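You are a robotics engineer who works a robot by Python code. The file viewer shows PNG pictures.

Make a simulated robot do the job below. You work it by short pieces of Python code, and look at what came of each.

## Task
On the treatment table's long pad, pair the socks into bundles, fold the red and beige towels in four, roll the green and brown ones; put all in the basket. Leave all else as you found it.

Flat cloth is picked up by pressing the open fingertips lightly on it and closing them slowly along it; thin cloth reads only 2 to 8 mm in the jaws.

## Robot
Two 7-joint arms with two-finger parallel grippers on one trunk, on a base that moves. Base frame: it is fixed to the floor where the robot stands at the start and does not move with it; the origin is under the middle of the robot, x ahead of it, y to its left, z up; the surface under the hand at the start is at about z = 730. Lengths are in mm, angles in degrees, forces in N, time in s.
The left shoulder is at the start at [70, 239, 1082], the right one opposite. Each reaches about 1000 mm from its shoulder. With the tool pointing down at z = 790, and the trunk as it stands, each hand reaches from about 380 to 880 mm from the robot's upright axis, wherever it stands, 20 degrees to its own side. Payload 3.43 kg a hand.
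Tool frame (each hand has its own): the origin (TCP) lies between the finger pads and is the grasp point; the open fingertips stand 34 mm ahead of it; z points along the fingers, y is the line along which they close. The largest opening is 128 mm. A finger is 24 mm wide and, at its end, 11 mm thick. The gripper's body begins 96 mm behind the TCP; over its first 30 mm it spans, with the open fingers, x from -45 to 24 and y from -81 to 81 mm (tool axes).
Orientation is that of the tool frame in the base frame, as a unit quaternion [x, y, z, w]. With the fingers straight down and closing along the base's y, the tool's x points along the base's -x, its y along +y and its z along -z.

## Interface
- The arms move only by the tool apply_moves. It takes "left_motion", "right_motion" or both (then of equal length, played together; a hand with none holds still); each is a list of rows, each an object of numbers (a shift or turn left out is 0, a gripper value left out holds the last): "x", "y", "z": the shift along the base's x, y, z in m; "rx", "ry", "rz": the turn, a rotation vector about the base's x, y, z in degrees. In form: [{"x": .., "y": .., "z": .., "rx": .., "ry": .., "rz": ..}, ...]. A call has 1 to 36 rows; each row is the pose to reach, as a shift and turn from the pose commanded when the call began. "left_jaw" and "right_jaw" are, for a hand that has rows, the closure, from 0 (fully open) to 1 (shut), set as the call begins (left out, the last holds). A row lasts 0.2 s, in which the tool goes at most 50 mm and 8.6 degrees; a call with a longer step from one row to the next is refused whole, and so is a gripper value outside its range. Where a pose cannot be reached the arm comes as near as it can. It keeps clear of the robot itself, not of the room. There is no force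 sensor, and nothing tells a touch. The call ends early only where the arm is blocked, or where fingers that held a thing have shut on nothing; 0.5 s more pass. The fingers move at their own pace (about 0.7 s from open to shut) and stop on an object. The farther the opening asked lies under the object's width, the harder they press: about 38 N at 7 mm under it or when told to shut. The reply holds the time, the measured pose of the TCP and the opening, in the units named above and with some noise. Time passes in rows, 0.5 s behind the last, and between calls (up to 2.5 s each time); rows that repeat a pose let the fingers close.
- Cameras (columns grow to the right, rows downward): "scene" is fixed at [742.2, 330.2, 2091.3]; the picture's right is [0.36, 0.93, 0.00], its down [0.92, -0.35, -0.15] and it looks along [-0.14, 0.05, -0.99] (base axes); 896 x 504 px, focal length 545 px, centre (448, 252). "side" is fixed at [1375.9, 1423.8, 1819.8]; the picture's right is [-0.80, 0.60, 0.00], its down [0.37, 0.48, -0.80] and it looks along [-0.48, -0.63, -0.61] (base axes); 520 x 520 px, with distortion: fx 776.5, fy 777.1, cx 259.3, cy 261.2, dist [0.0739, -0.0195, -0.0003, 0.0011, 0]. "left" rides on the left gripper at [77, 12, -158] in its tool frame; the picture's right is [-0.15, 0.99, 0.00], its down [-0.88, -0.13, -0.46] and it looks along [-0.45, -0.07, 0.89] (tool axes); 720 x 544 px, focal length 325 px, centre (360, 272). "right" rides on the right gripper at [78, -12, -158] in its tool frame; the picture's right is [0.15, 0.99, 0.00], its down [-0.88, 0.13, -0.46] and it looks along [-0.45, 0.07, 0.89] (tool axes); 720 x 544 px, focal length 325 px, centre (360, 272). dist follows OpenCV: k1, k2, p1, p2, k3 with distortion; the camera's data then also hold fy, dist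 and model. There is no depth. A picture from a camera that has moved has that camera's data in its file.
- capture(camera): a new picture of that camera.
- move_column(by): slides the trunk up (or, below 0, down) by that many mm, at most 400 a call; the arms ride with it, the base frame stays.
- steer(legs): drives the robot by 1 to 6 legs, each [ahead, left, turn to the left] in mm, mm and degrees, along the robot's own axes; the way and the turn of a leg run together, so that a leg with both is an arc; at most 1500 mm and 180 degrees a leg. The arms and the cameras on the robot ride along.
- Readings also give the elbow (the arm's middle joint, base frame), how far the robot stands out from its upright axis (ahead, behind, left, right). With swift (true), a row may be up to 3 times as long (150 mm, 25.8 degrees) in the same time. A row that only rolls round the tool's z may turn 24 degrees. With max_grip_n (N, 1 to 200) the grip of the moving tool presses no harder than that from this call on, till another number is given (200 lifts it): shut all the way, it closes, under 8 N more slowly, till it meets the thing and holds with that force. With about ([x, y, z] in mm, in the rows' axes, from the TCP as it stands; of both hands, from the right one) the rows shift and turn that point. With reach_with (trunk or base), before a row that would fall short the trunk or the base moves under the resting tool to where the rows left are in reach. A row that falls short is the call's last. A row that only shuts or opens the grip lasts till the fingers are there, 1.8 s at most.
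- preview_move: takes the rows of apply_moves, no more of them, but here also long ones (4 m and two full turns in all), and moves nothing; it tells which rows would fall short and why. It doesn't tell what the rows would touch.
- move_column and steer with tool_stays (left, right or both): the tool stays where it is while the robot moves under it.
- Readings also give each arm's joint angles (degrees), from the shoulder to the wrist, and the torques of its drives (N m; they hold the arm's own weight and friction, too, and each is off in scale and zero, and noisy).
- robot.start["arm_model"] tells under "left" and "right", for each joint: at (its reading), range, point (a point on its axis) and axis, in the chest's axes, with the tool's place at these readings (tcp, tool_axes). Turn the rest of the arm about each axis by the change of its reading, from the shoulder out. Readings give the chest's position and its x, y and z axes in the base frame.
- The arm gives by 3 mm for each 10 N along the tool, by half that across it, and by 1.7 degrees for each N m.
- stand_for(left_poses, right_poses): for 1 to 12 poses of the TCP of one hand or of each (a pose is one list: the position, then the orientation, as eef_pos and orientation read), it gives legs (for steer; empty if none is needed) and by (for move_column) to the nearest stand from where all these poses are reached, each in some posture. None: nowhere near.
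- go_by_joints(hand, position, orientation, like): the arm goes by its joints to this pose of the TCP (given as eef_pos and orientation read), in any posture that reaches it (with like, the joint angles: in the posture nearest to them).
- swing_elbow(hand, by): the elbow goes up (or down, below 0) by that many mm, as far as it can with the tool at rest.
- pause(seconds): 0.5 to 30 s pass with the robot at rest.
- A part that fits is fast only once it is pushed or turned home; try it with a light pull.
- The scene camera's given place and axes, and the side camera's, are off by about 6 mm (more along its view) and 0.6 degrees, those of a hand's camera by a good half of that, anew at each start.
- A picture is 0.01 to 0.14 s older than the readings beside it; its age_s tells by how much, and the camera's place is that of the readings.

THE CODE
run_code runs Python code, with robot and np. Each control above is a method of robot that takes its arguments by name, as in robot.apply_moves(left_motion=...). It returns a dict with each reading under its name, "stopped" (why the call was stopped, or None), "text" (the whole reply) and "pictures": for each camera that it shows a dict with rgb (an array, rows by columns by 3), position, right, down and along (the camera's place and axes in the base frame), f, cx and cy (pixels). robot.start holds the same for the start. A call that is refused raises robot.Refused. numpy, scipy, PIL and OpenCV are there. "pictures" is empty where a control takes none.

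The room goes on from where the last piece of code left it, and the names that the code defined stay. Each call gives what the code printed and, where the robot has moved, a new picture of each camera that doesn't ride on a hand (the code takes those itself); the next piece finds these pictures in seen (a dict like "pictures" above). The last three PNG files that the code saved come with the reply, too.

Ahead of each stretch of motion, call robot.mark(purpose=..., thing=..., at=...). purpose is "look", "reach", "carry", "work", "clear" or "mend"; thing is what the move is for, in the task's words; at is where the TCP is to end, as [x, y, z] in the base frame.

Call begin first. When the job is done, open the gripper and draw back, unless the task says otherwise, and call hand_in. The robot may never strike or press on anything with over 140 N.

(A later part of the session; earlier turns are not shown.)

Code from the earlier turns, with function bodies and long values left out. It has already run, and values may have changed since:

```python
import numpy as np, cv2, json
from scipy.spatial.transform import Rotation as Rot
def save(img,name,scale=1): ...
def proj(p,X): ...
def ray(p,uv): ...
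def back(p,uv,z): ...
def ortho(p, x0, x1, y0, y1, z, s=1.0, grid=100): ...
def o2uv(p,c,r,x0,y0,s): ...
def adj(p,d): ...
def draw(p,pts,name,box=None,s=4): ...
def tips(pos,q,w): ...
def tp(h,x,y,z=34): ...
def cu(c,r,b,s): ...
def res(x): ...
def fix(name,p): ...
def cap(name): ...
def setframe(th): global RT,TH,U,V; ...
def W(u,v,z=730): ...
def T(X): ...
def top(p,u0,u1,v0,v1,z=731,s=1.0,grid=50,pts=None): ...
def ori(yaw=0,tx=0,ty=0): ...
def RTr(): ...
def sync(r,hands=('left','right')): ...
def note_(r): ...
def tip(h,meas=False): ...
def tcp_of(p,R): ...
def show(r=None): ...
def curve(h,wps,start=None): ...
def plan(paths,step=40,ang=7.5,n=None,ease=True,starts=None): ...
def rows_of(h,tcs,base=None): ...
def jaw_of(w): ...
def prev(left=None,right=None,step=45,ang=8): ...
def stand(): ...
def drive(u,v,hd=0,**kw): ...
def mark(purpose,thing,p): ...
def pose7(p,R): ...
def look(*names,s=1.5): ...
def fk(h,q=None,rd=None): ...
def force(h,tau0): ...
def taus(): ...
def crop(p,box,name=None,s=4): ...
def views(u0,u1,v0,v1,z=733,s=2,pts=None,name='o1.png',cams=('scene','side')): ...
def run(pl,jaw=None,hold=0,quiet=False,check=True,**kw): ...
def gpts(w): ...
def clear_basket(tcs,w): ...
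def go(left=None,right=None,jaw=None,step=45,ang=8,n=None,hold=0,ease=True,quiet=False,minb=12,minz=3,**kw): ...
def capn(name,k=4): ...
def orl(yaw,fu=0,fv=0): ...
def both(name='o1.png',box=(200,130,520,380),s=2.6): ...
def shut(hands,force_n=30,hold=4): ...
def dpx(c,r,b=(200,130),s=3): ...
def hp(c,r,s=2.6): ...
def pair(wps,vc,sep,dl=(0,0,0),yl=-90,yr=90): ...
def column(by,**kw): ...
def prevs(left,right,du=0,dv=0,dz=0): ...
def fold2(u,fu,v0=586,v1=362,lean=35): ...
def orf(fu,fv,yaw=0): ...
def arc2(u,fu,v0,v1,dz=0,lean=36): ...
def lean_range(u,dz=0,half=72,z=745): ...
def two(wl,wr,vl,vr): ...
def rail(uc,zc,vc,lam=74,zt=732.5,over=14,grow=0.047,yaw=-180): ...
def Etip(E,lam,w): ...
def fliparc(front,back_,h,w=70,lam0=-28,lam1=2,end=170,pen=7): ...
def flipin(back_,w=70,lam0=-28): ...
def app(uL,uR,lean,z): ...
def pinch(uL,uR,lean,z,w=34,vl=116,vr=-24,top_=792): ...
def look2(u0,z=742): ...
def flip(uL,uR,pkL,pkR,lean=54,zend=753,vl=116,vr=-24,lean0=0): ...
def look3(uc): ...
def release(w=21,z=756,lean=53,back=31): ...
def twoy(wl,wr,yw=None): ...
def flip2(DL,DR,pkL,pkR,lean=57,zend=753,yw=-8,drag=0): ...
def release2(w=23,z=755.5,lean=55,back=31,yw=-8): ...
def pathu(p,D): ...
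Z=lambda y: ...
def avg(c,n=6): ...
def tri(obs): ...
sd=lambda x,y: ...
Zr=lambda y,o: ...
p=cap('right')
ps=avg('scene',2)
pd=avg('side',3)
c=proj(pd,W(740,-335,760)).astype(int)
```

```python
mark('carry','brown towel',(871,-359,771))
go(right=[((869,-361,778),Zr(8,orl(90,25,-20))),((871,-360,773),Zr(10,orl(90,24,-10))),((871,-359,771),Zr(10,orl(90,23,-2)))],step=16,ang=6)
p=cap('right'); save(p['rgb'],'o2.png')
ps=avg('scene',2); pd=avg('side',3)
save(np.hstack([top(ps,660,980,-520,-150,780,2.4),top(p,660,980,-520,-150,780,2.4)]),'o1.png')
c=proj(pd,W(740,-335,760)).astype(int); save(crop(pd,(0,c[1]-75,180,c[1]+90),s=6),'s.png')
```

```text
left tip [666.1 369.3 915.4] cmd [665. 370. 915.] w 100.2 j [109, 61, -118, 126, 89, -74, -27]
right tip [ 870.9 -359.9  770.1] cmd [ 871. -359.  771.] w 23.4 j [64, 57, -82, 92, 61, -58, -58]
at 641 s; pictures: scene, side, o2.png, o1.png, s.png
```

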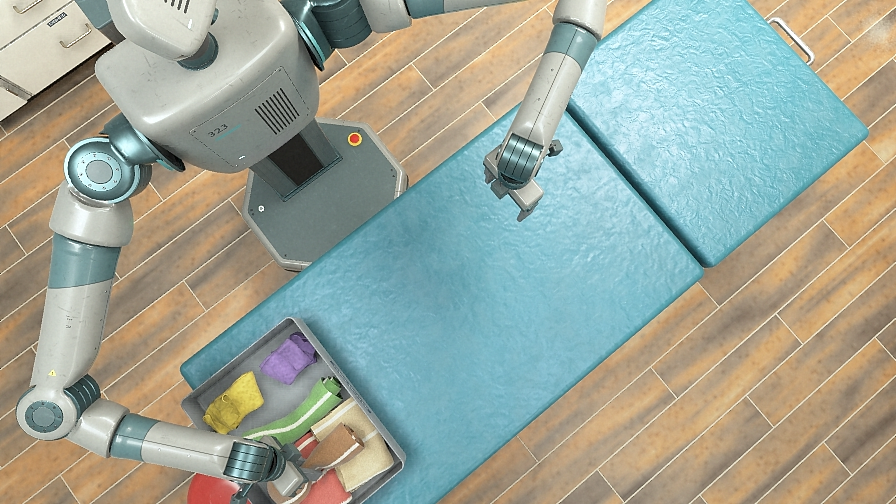

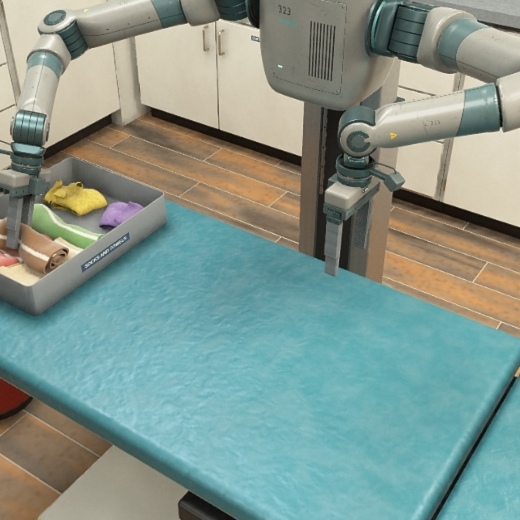

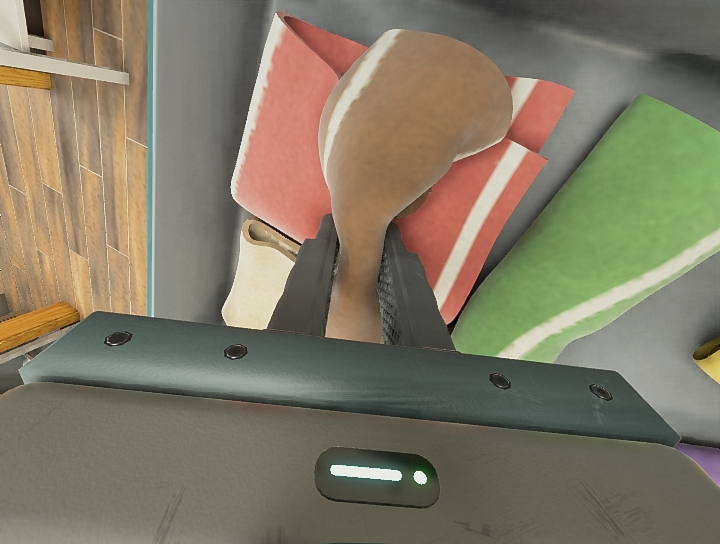

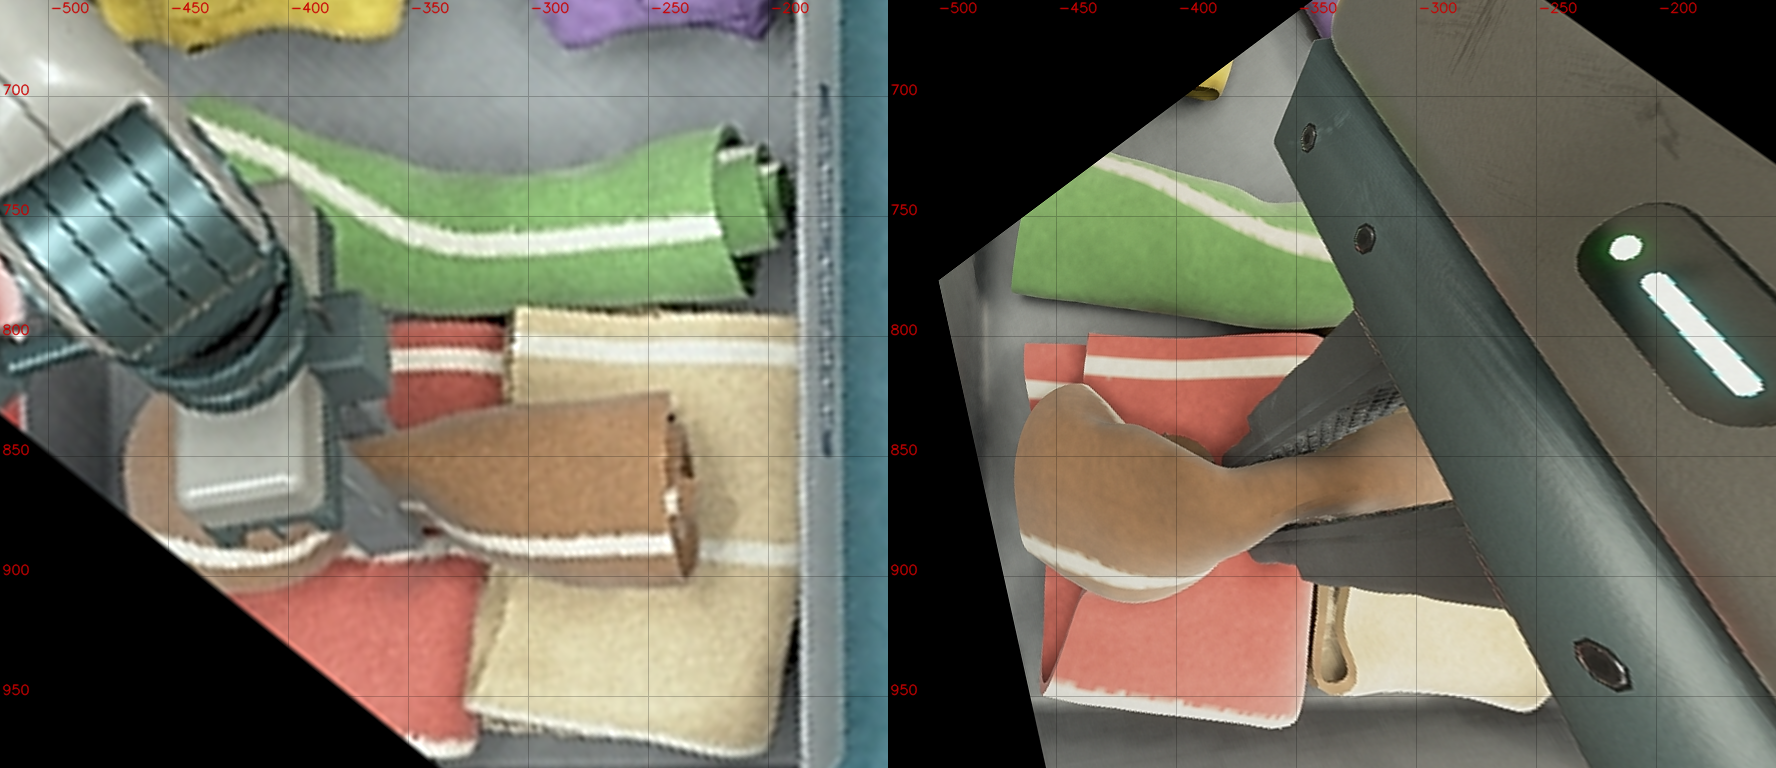

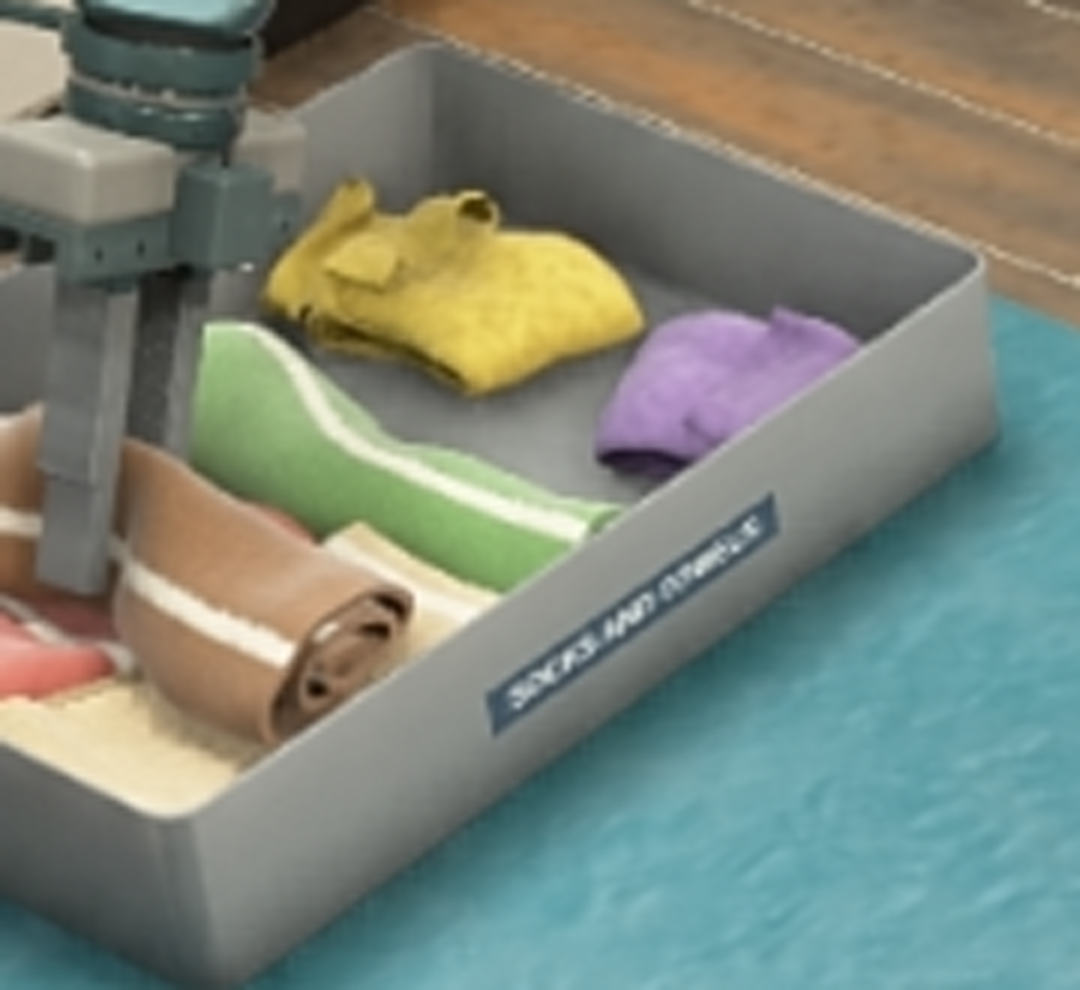

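```python
mark('clear','brown towel',(862,-359,772))
go(right=[((868,-359,772),Zr(8,orl(90,14,-1)))],n=2,jaw={'right':46},quiet=True)
go(right=[((862,-359,772),Zr(5,orl(90,6,0)))],n=2,hold=1,jaw={'right':84})
p=cap('right'); save(p['rgb'],'o2.png')
ps=avg('scene',2); pd=avg('side',3)
save(np.hstack([top(ps,660,980,-520,-150,780,2.4),top(p,660,980,-520,-150,780,2.4)]),'o1.png')
c=proj(pd,W(740,-335,760)).astype(int); save(crop(pd,(0,c[1]-75,180,c[1]+90),s=6),'s.png')
```

```text
left tip [666.1 369.5 915.3] cmd [665. 370. 915.] w 100.2 j [109, 61, -118, 126, 89, -74, -26]
right tip [ 861.3 -359.1  771.7] cmd [ 862. -359.  772.] w 83.5 j [70, 49, -82, 79, 76, -74, -65]
at 643 s; pictures: scene, side, o2.png, o1.png, s.png
```

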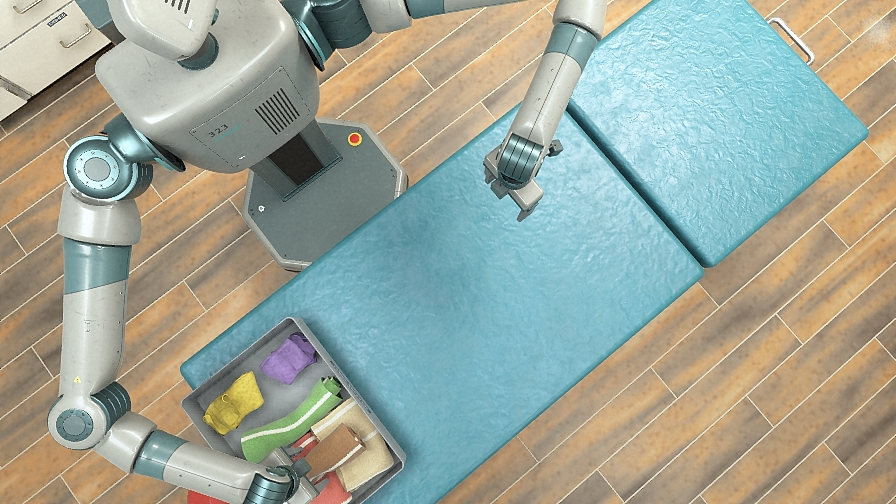

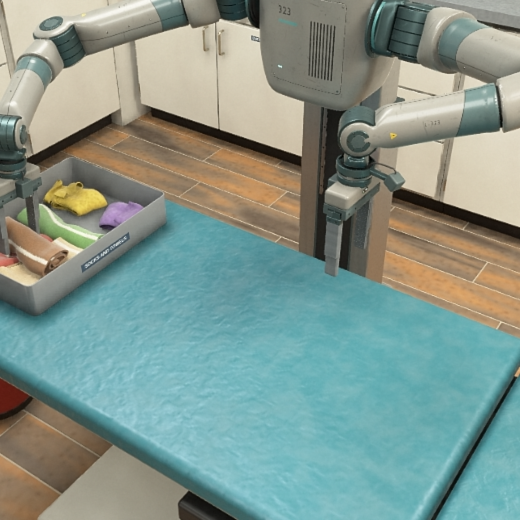

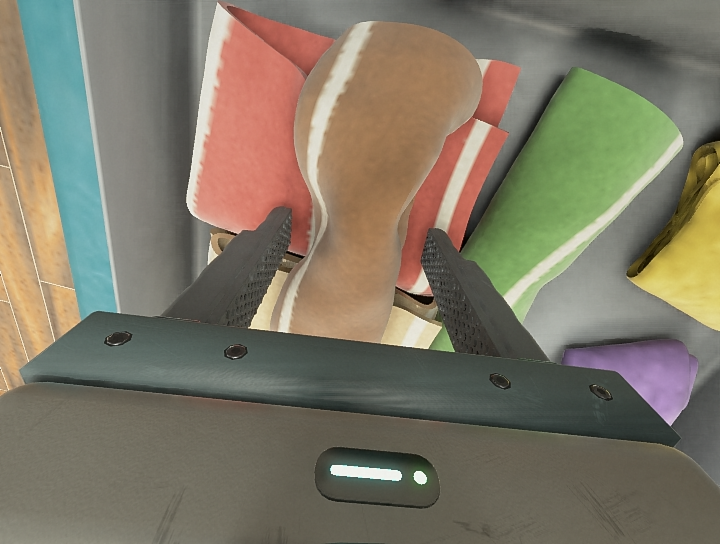

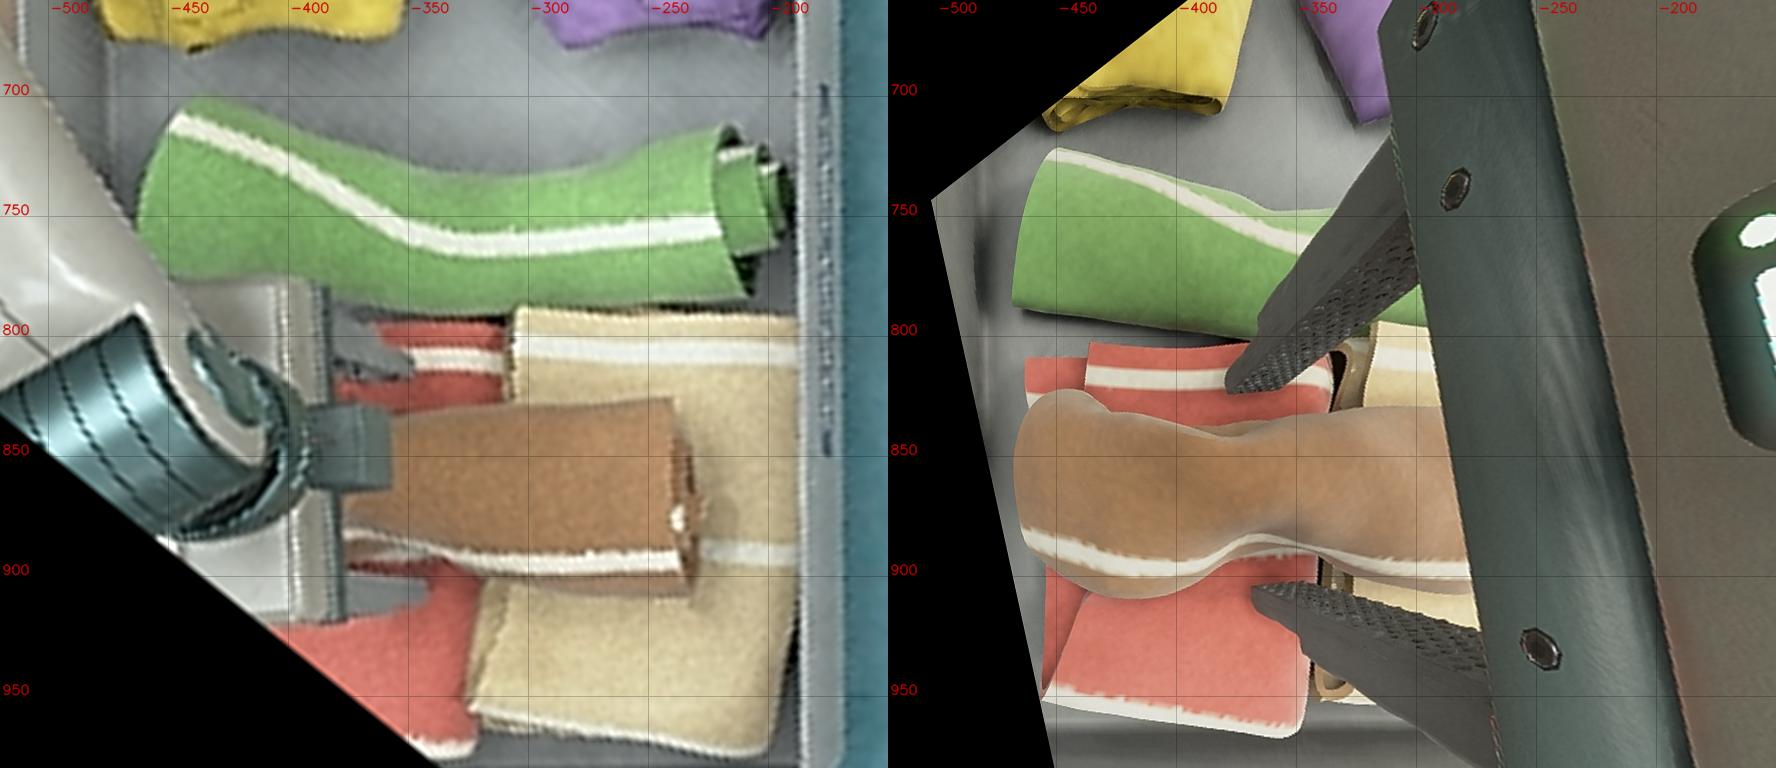

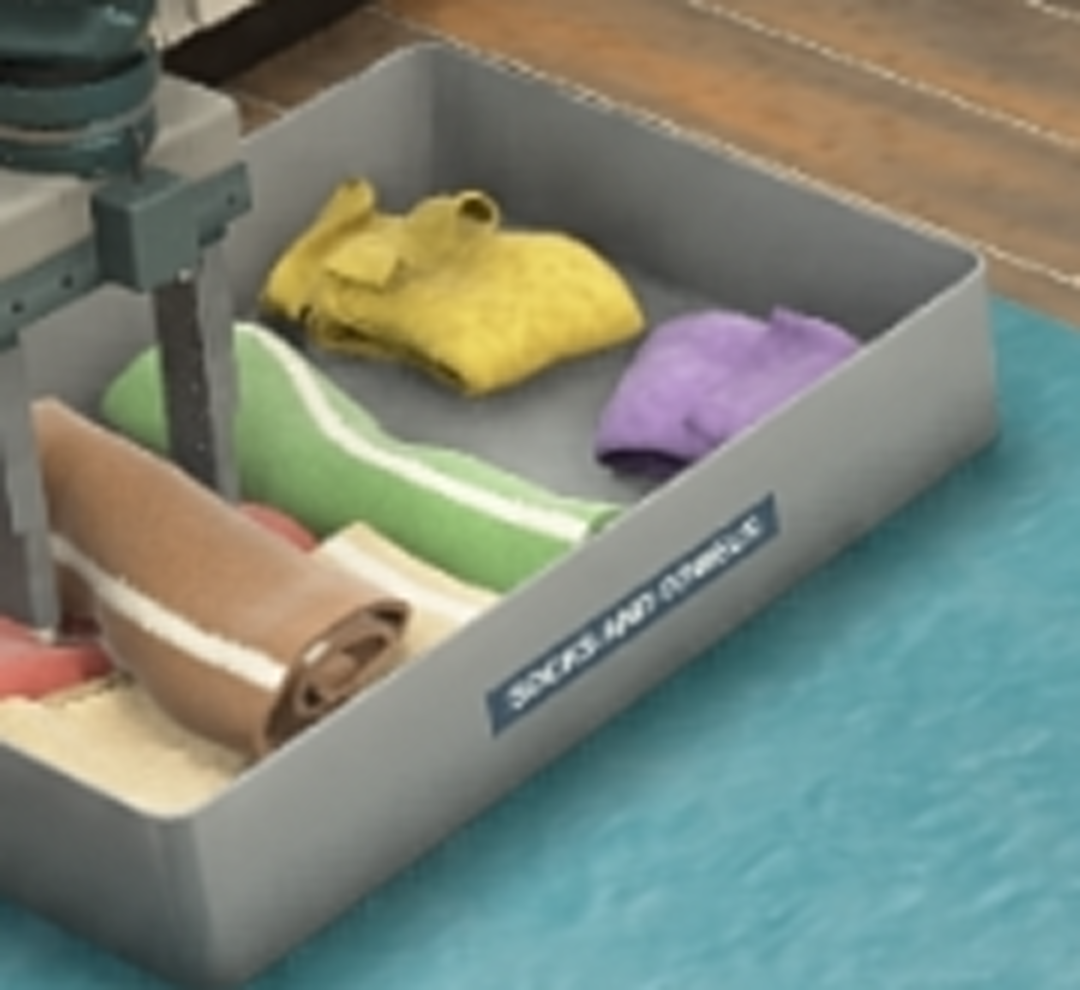

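```python
mark('mend','green towel',(851,-337,771))
go(right=[((862,-348,772),Zr(3,orl(90,5,0))),((851,-337,771),Zr(1,orl(90,4,0)))],step=8,jaw={'right':124})
p=cap('right'); save(p['rgb'],'o0.png')
mark('clear','green towel',(850,-335,900))
go(right=[((857,-337,778),Zr(1,orl(90,4,0))),((858,-337,825),orl(90,4,0)),((850,-335,900),orl(90,4,0))],step=30)
p=avg('right',2); save(p['rgb'],'o2.png')
ps=avg('scene',2); pd=avg('side',3)
save(np.hstack([top(ps,660,1000,-520,-150,775,2.4),top(p,660,1000,-520,-150,775,2.4)]),'o1.png')
c=proj(pd,W(740,-335,760)).astype(int); save(crop(pd,(0,c[1]-75,180,c[1]+90),s=6),'s.png')
```

```text
left tip [666.  369.5 915.4] cmd [665. 370. 915.] w 100.2 j [109, 61, -118, 126, 89, -74, -27]
right tip [ 850.9 -337.5  770.6] cmd [ 851. -337.  771.] w 123.6 j [70, 48, -84, 81, 76, -76, -58]
left tip [666.2 369.6 915.3] cmd [665. 370. 915.] w 100.2 j [109, 61, -118, 126, 89, -74, -27]
right tip [ 850.1 -335.3  899.9] cmd [ 850. -335.  900.] w 123.6 j [80, 51, -81, 87, 82, -88, -55]
at 646 s; pictures: scene, side, o2.png, o1.png, s.png
```

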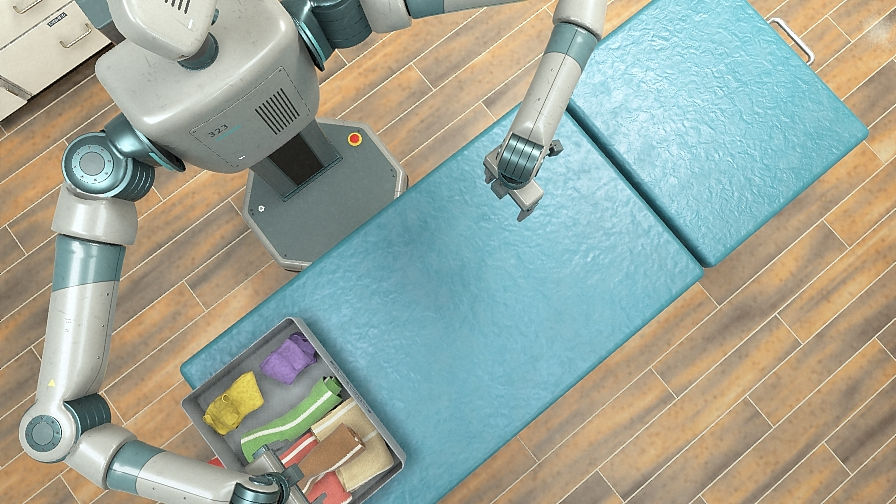

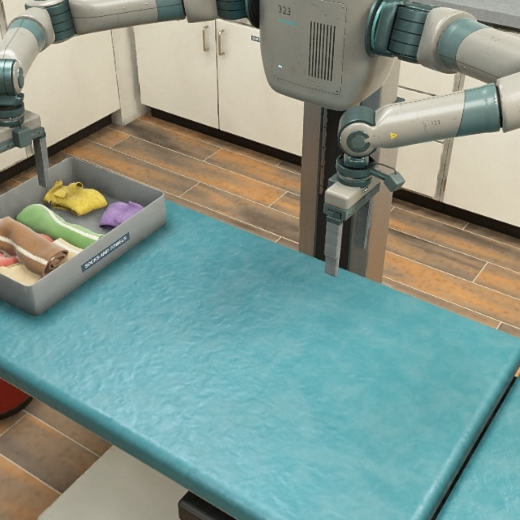

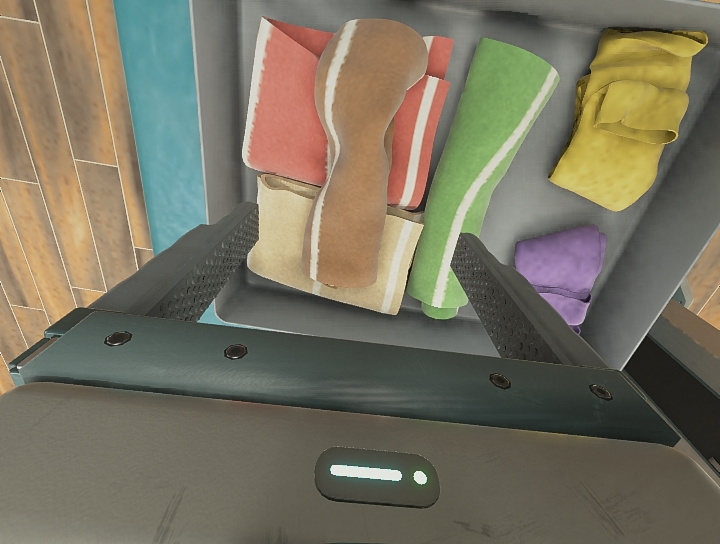

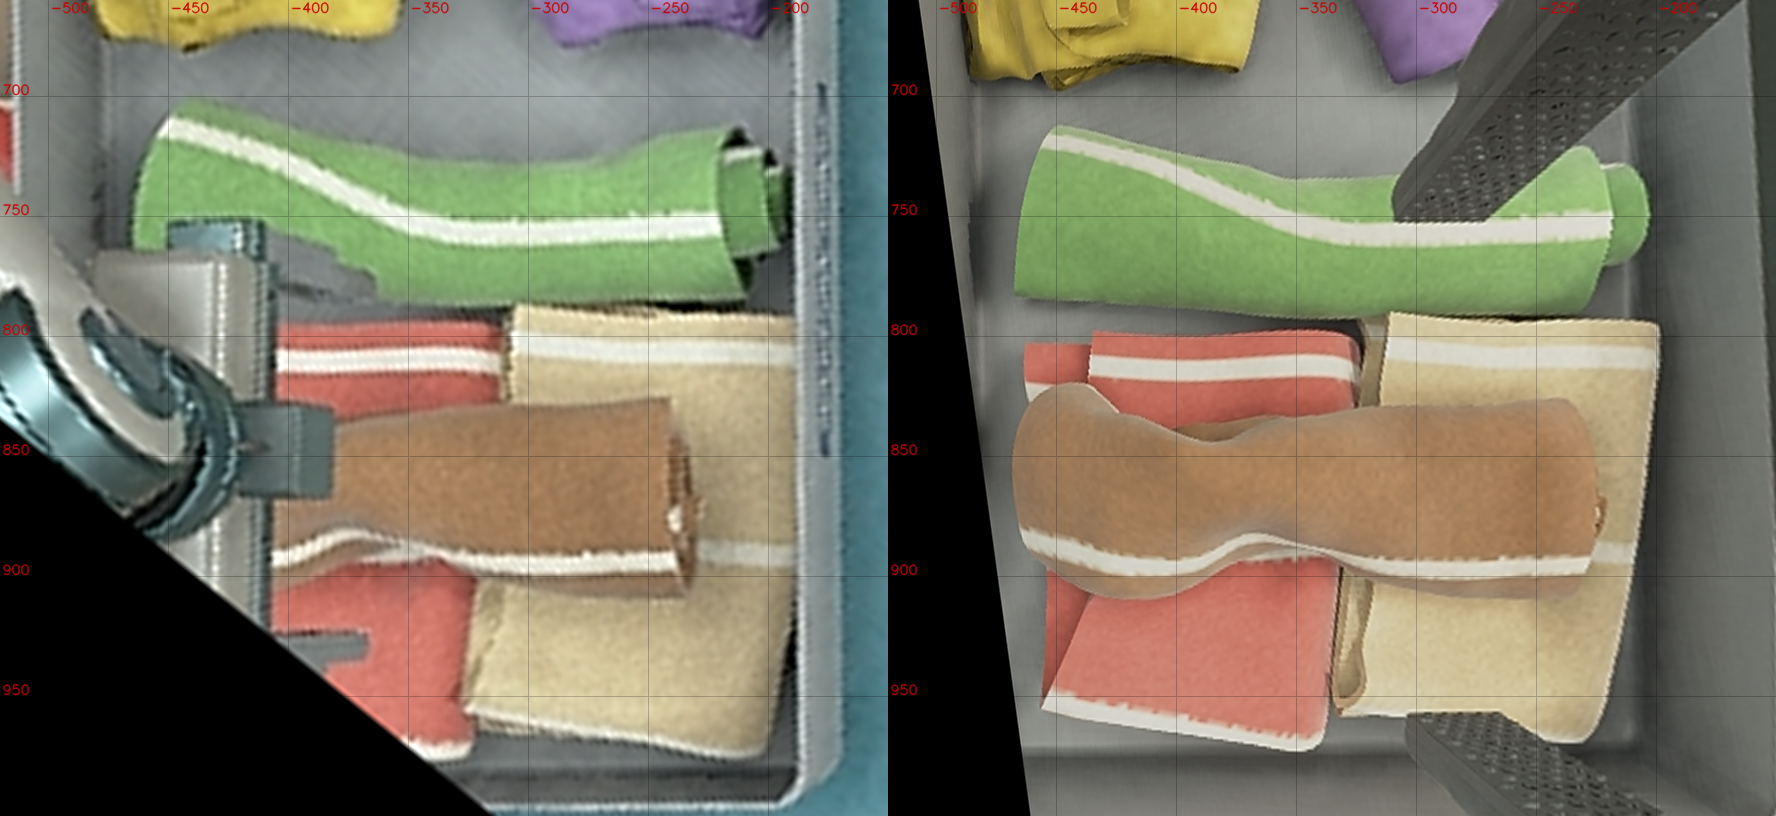

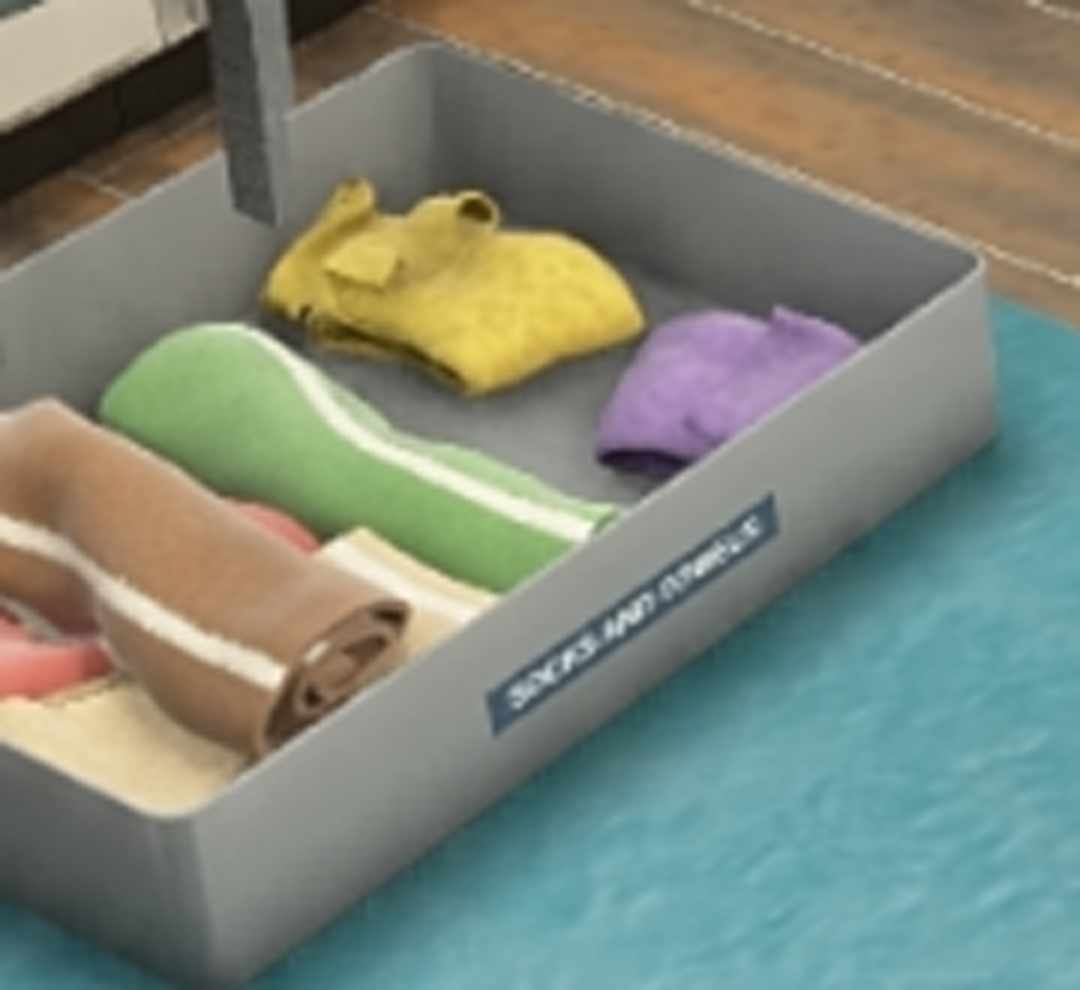

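```python
pd=avg('side',12)
def face(p,v,u0,u1,z0,z1,s=8):
    us=np.arange(u0,u1,1/s); zs=np.arange(z1,z0,-1/s)
    Zz,U=np.meshgrid(zs,us,indexing='ij'); Wd=np.stack([U,np.full_like(U,v),Zz],-1)@RT.T
    uv=proj(p,Wd).astype(np.float32); img=cv2.remap(p['rgb'],uv[...,0],uv[...,1],cv2.INTER_CUBIC)
    for x in range(int(np.ceil(u0/20))*20,u1,20): cv2.line(img,(int((x-u0)*s),0),(int((x-u0)*s),14),(255,0,0),1); cv2.putText(img,str(x),(int((x-u0)*s)+2,26),0,0.5,(255,0,0),1)
    for z in range(int(np.ceil(z0/10))*10,z1,10): cv2.line(img,(0,int((z1-z)*s)),(14,int((z1-z)*s)),(255,0,0),1); cv2.putText(img,str(z),(16,int((z1-z)*s)+4),0,0.5,(255,0,0),1)
    return img
save(face(pd,-234,800,930,740,825),'s.png')
save(top(p,560,1000,-520,-170,755,2.6),'o1.png')
ps=avg('scene',4); save(top(ps,540,1010,-520,-160,750,2.4),'o2.png')
```

```text
at 646 s; pictures: s.png, o1.png, o2.png
```

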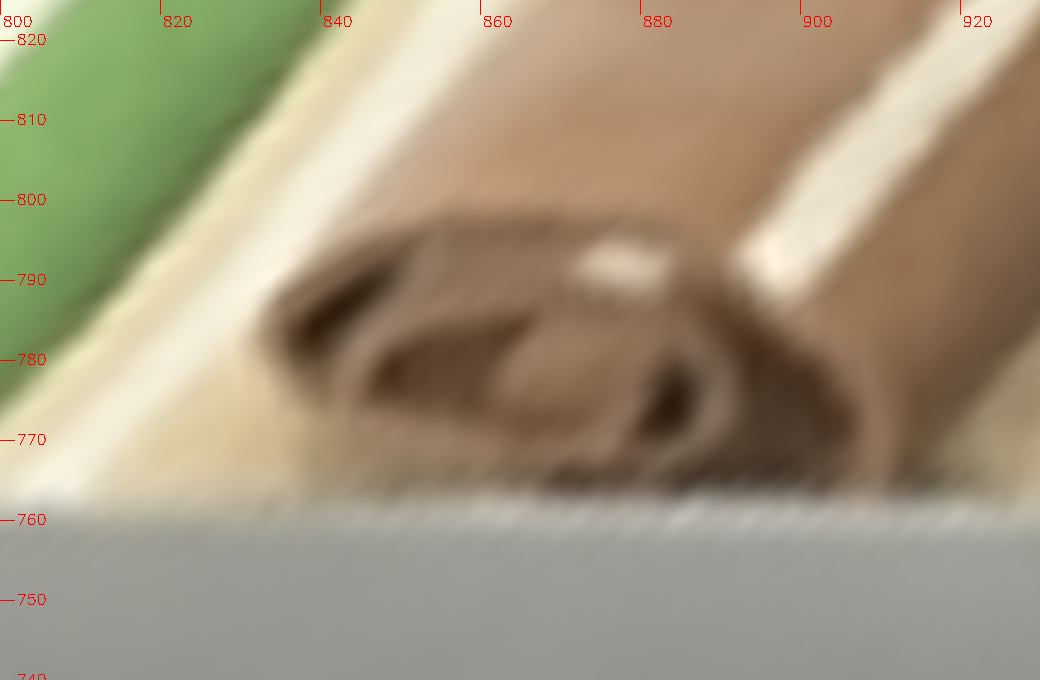

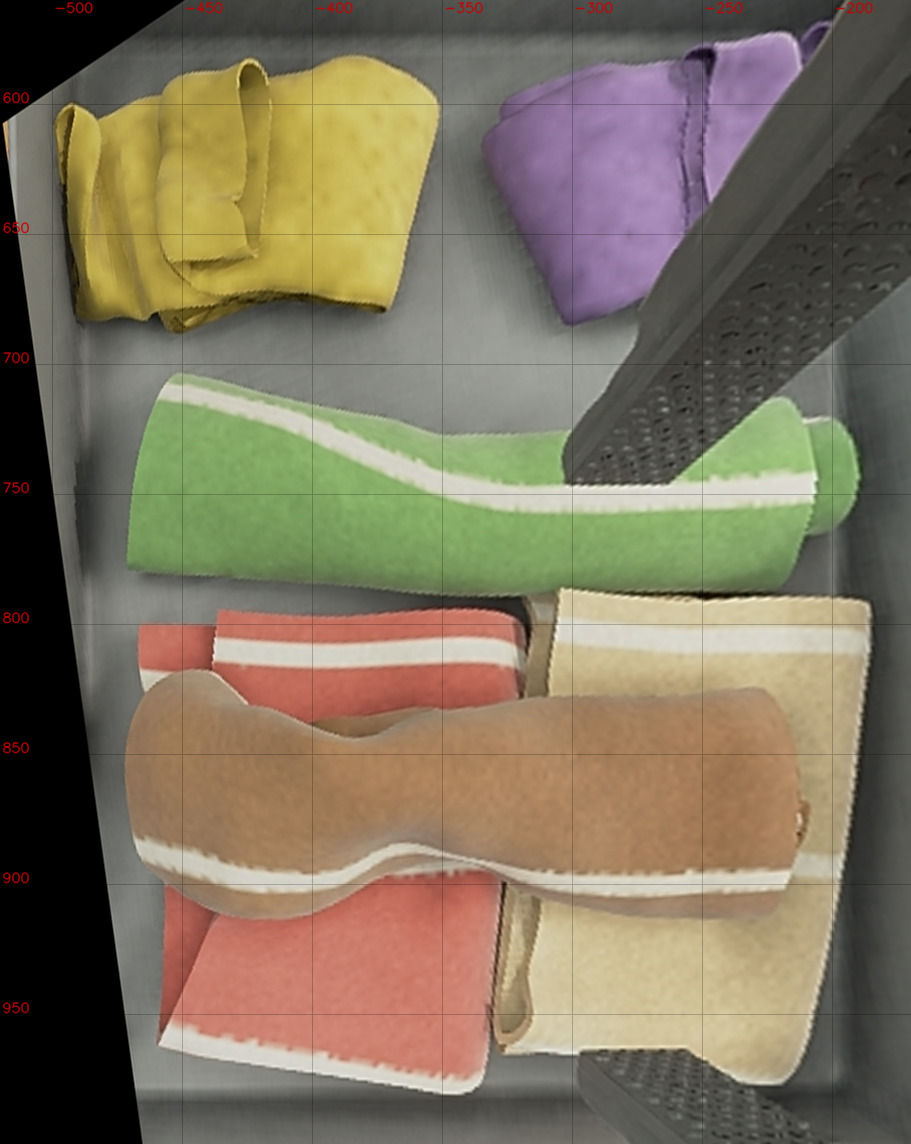

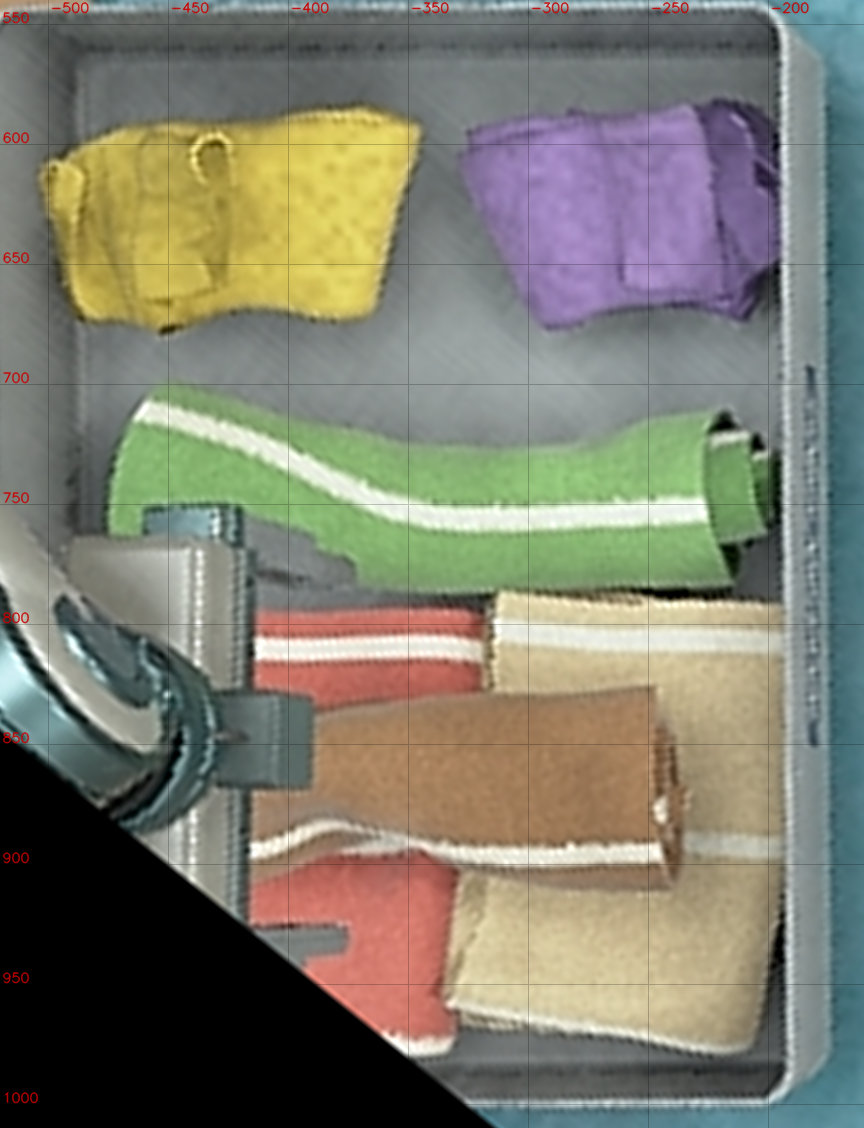

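```python
before=avg('scene',3)
mark('clear','basket',(690,-50,965))
go(right=[((790,-240,950),orl(90,3)),((690,-50,965),orl(90,2))],step=45)
a=avg('scene',3)
robot.pause(seconds=4)
b=avg('scene',3); pd=avg('side',4)
save(np.hstack([top(a,540,1010,-520,-160,765,2.2),top(b,540,1010,-520,-160,765,2.2)]),'o1.png')
s0=robot.start['pictures']
save(np.vstack([s0['scene']['rgb'],b['rgb']]),'o2.png')
save(np.hstack([s0['side']['rgb'],pd['rgb']]),'s.png')
```

```text
left tip [666.1 370.3 915.1] cmd [665. 370. 915.] w 100.2 j [109, 61, -118, 126, 89, -74, -27]
right tip [690.4 -50.5 965. ] cmd [690. -50. 965.] w 123.6 j [85, 30, -80, 118, 88, -99, -3]
at 653 s; pictures: scene, side, o1.png, o2.png, s.png
```

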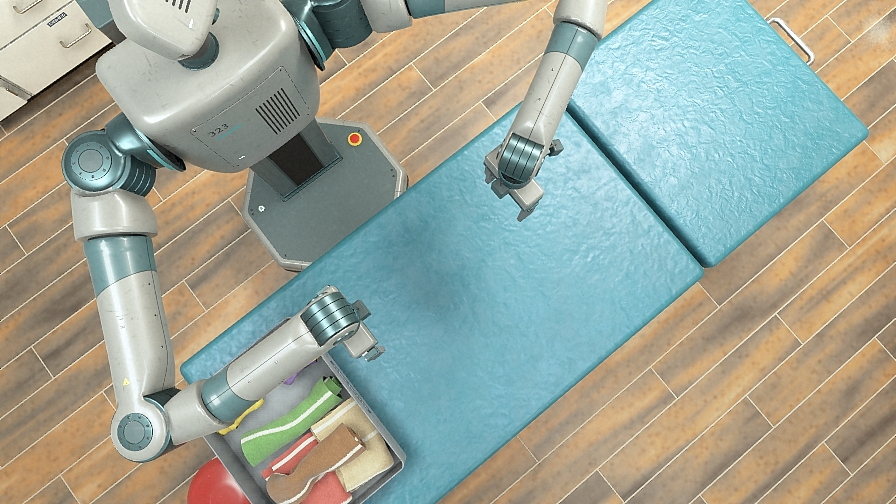

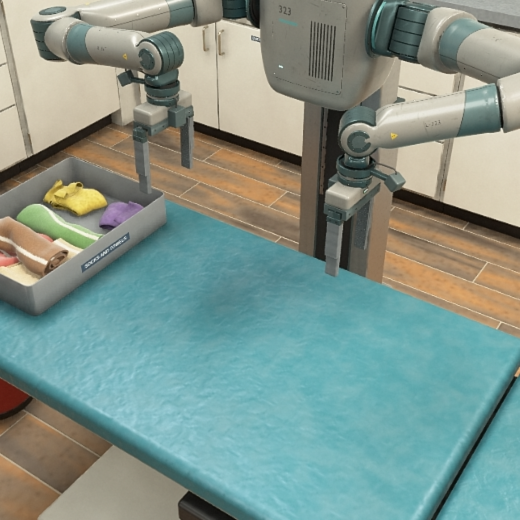

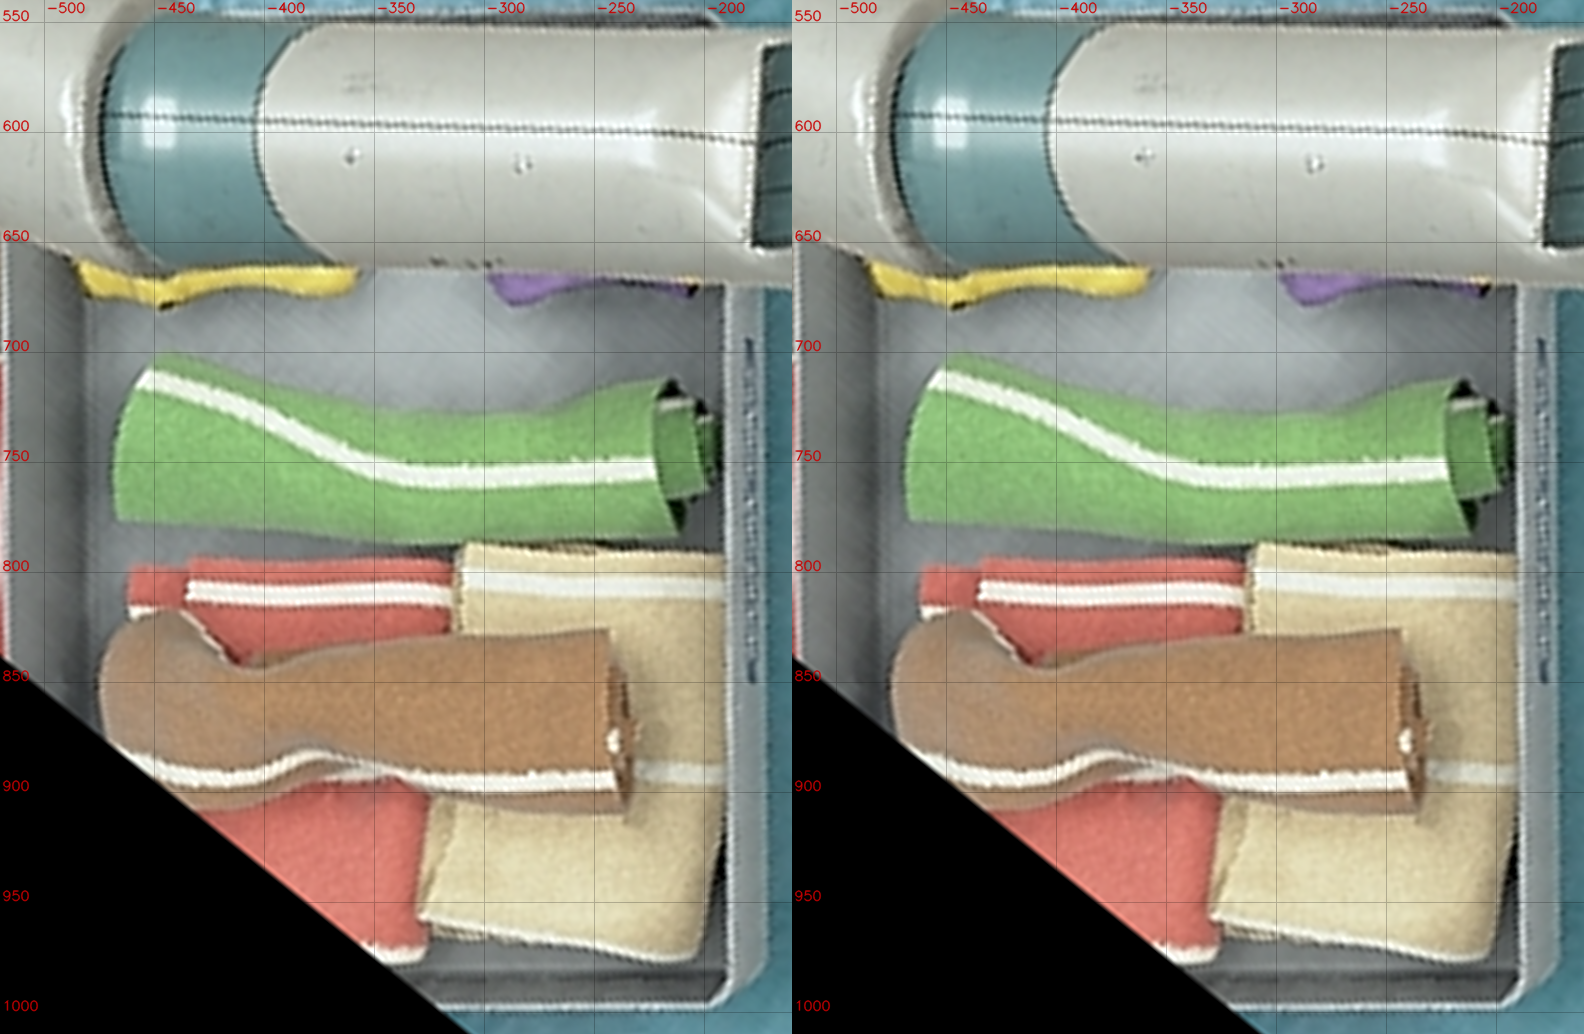

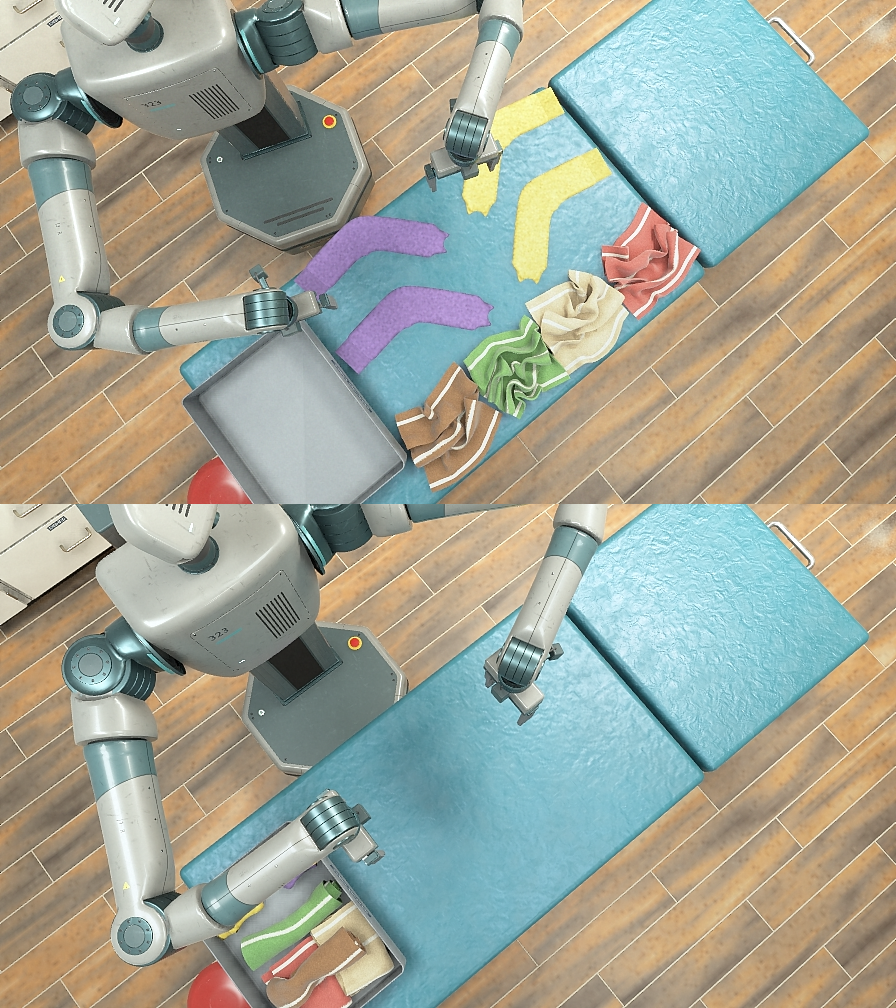

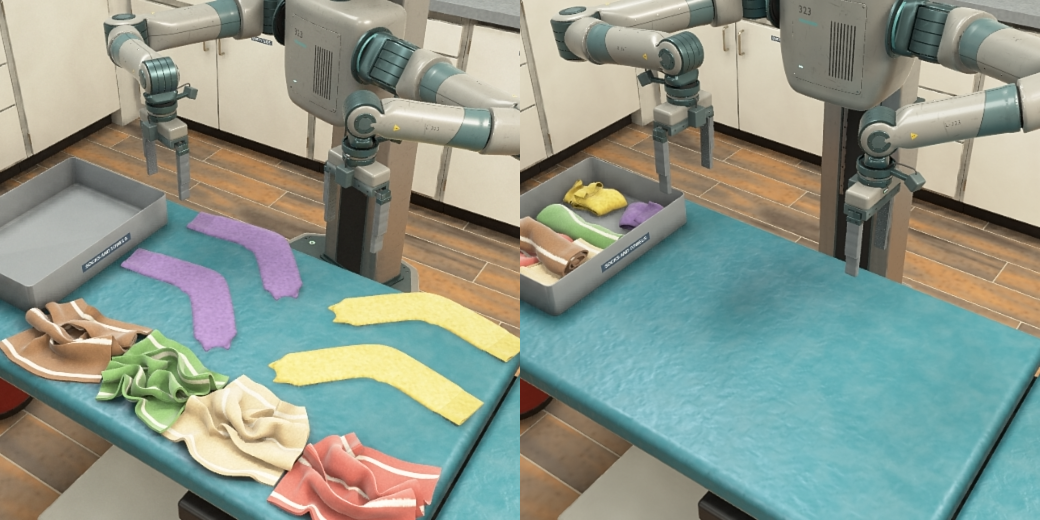

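```python
save(crop(p,(280,0,480,200),s=5),'o1.png')
b=avg('scene',10); save(crop(b,(250,410,380,504),s=9),'o2.png')
pd=avg('side',10); save(crop(pd,(0,195,100,290),s=10),'s.png')
```

```text
at 653 s; pictures: o1.png, o2.png, s.png
```

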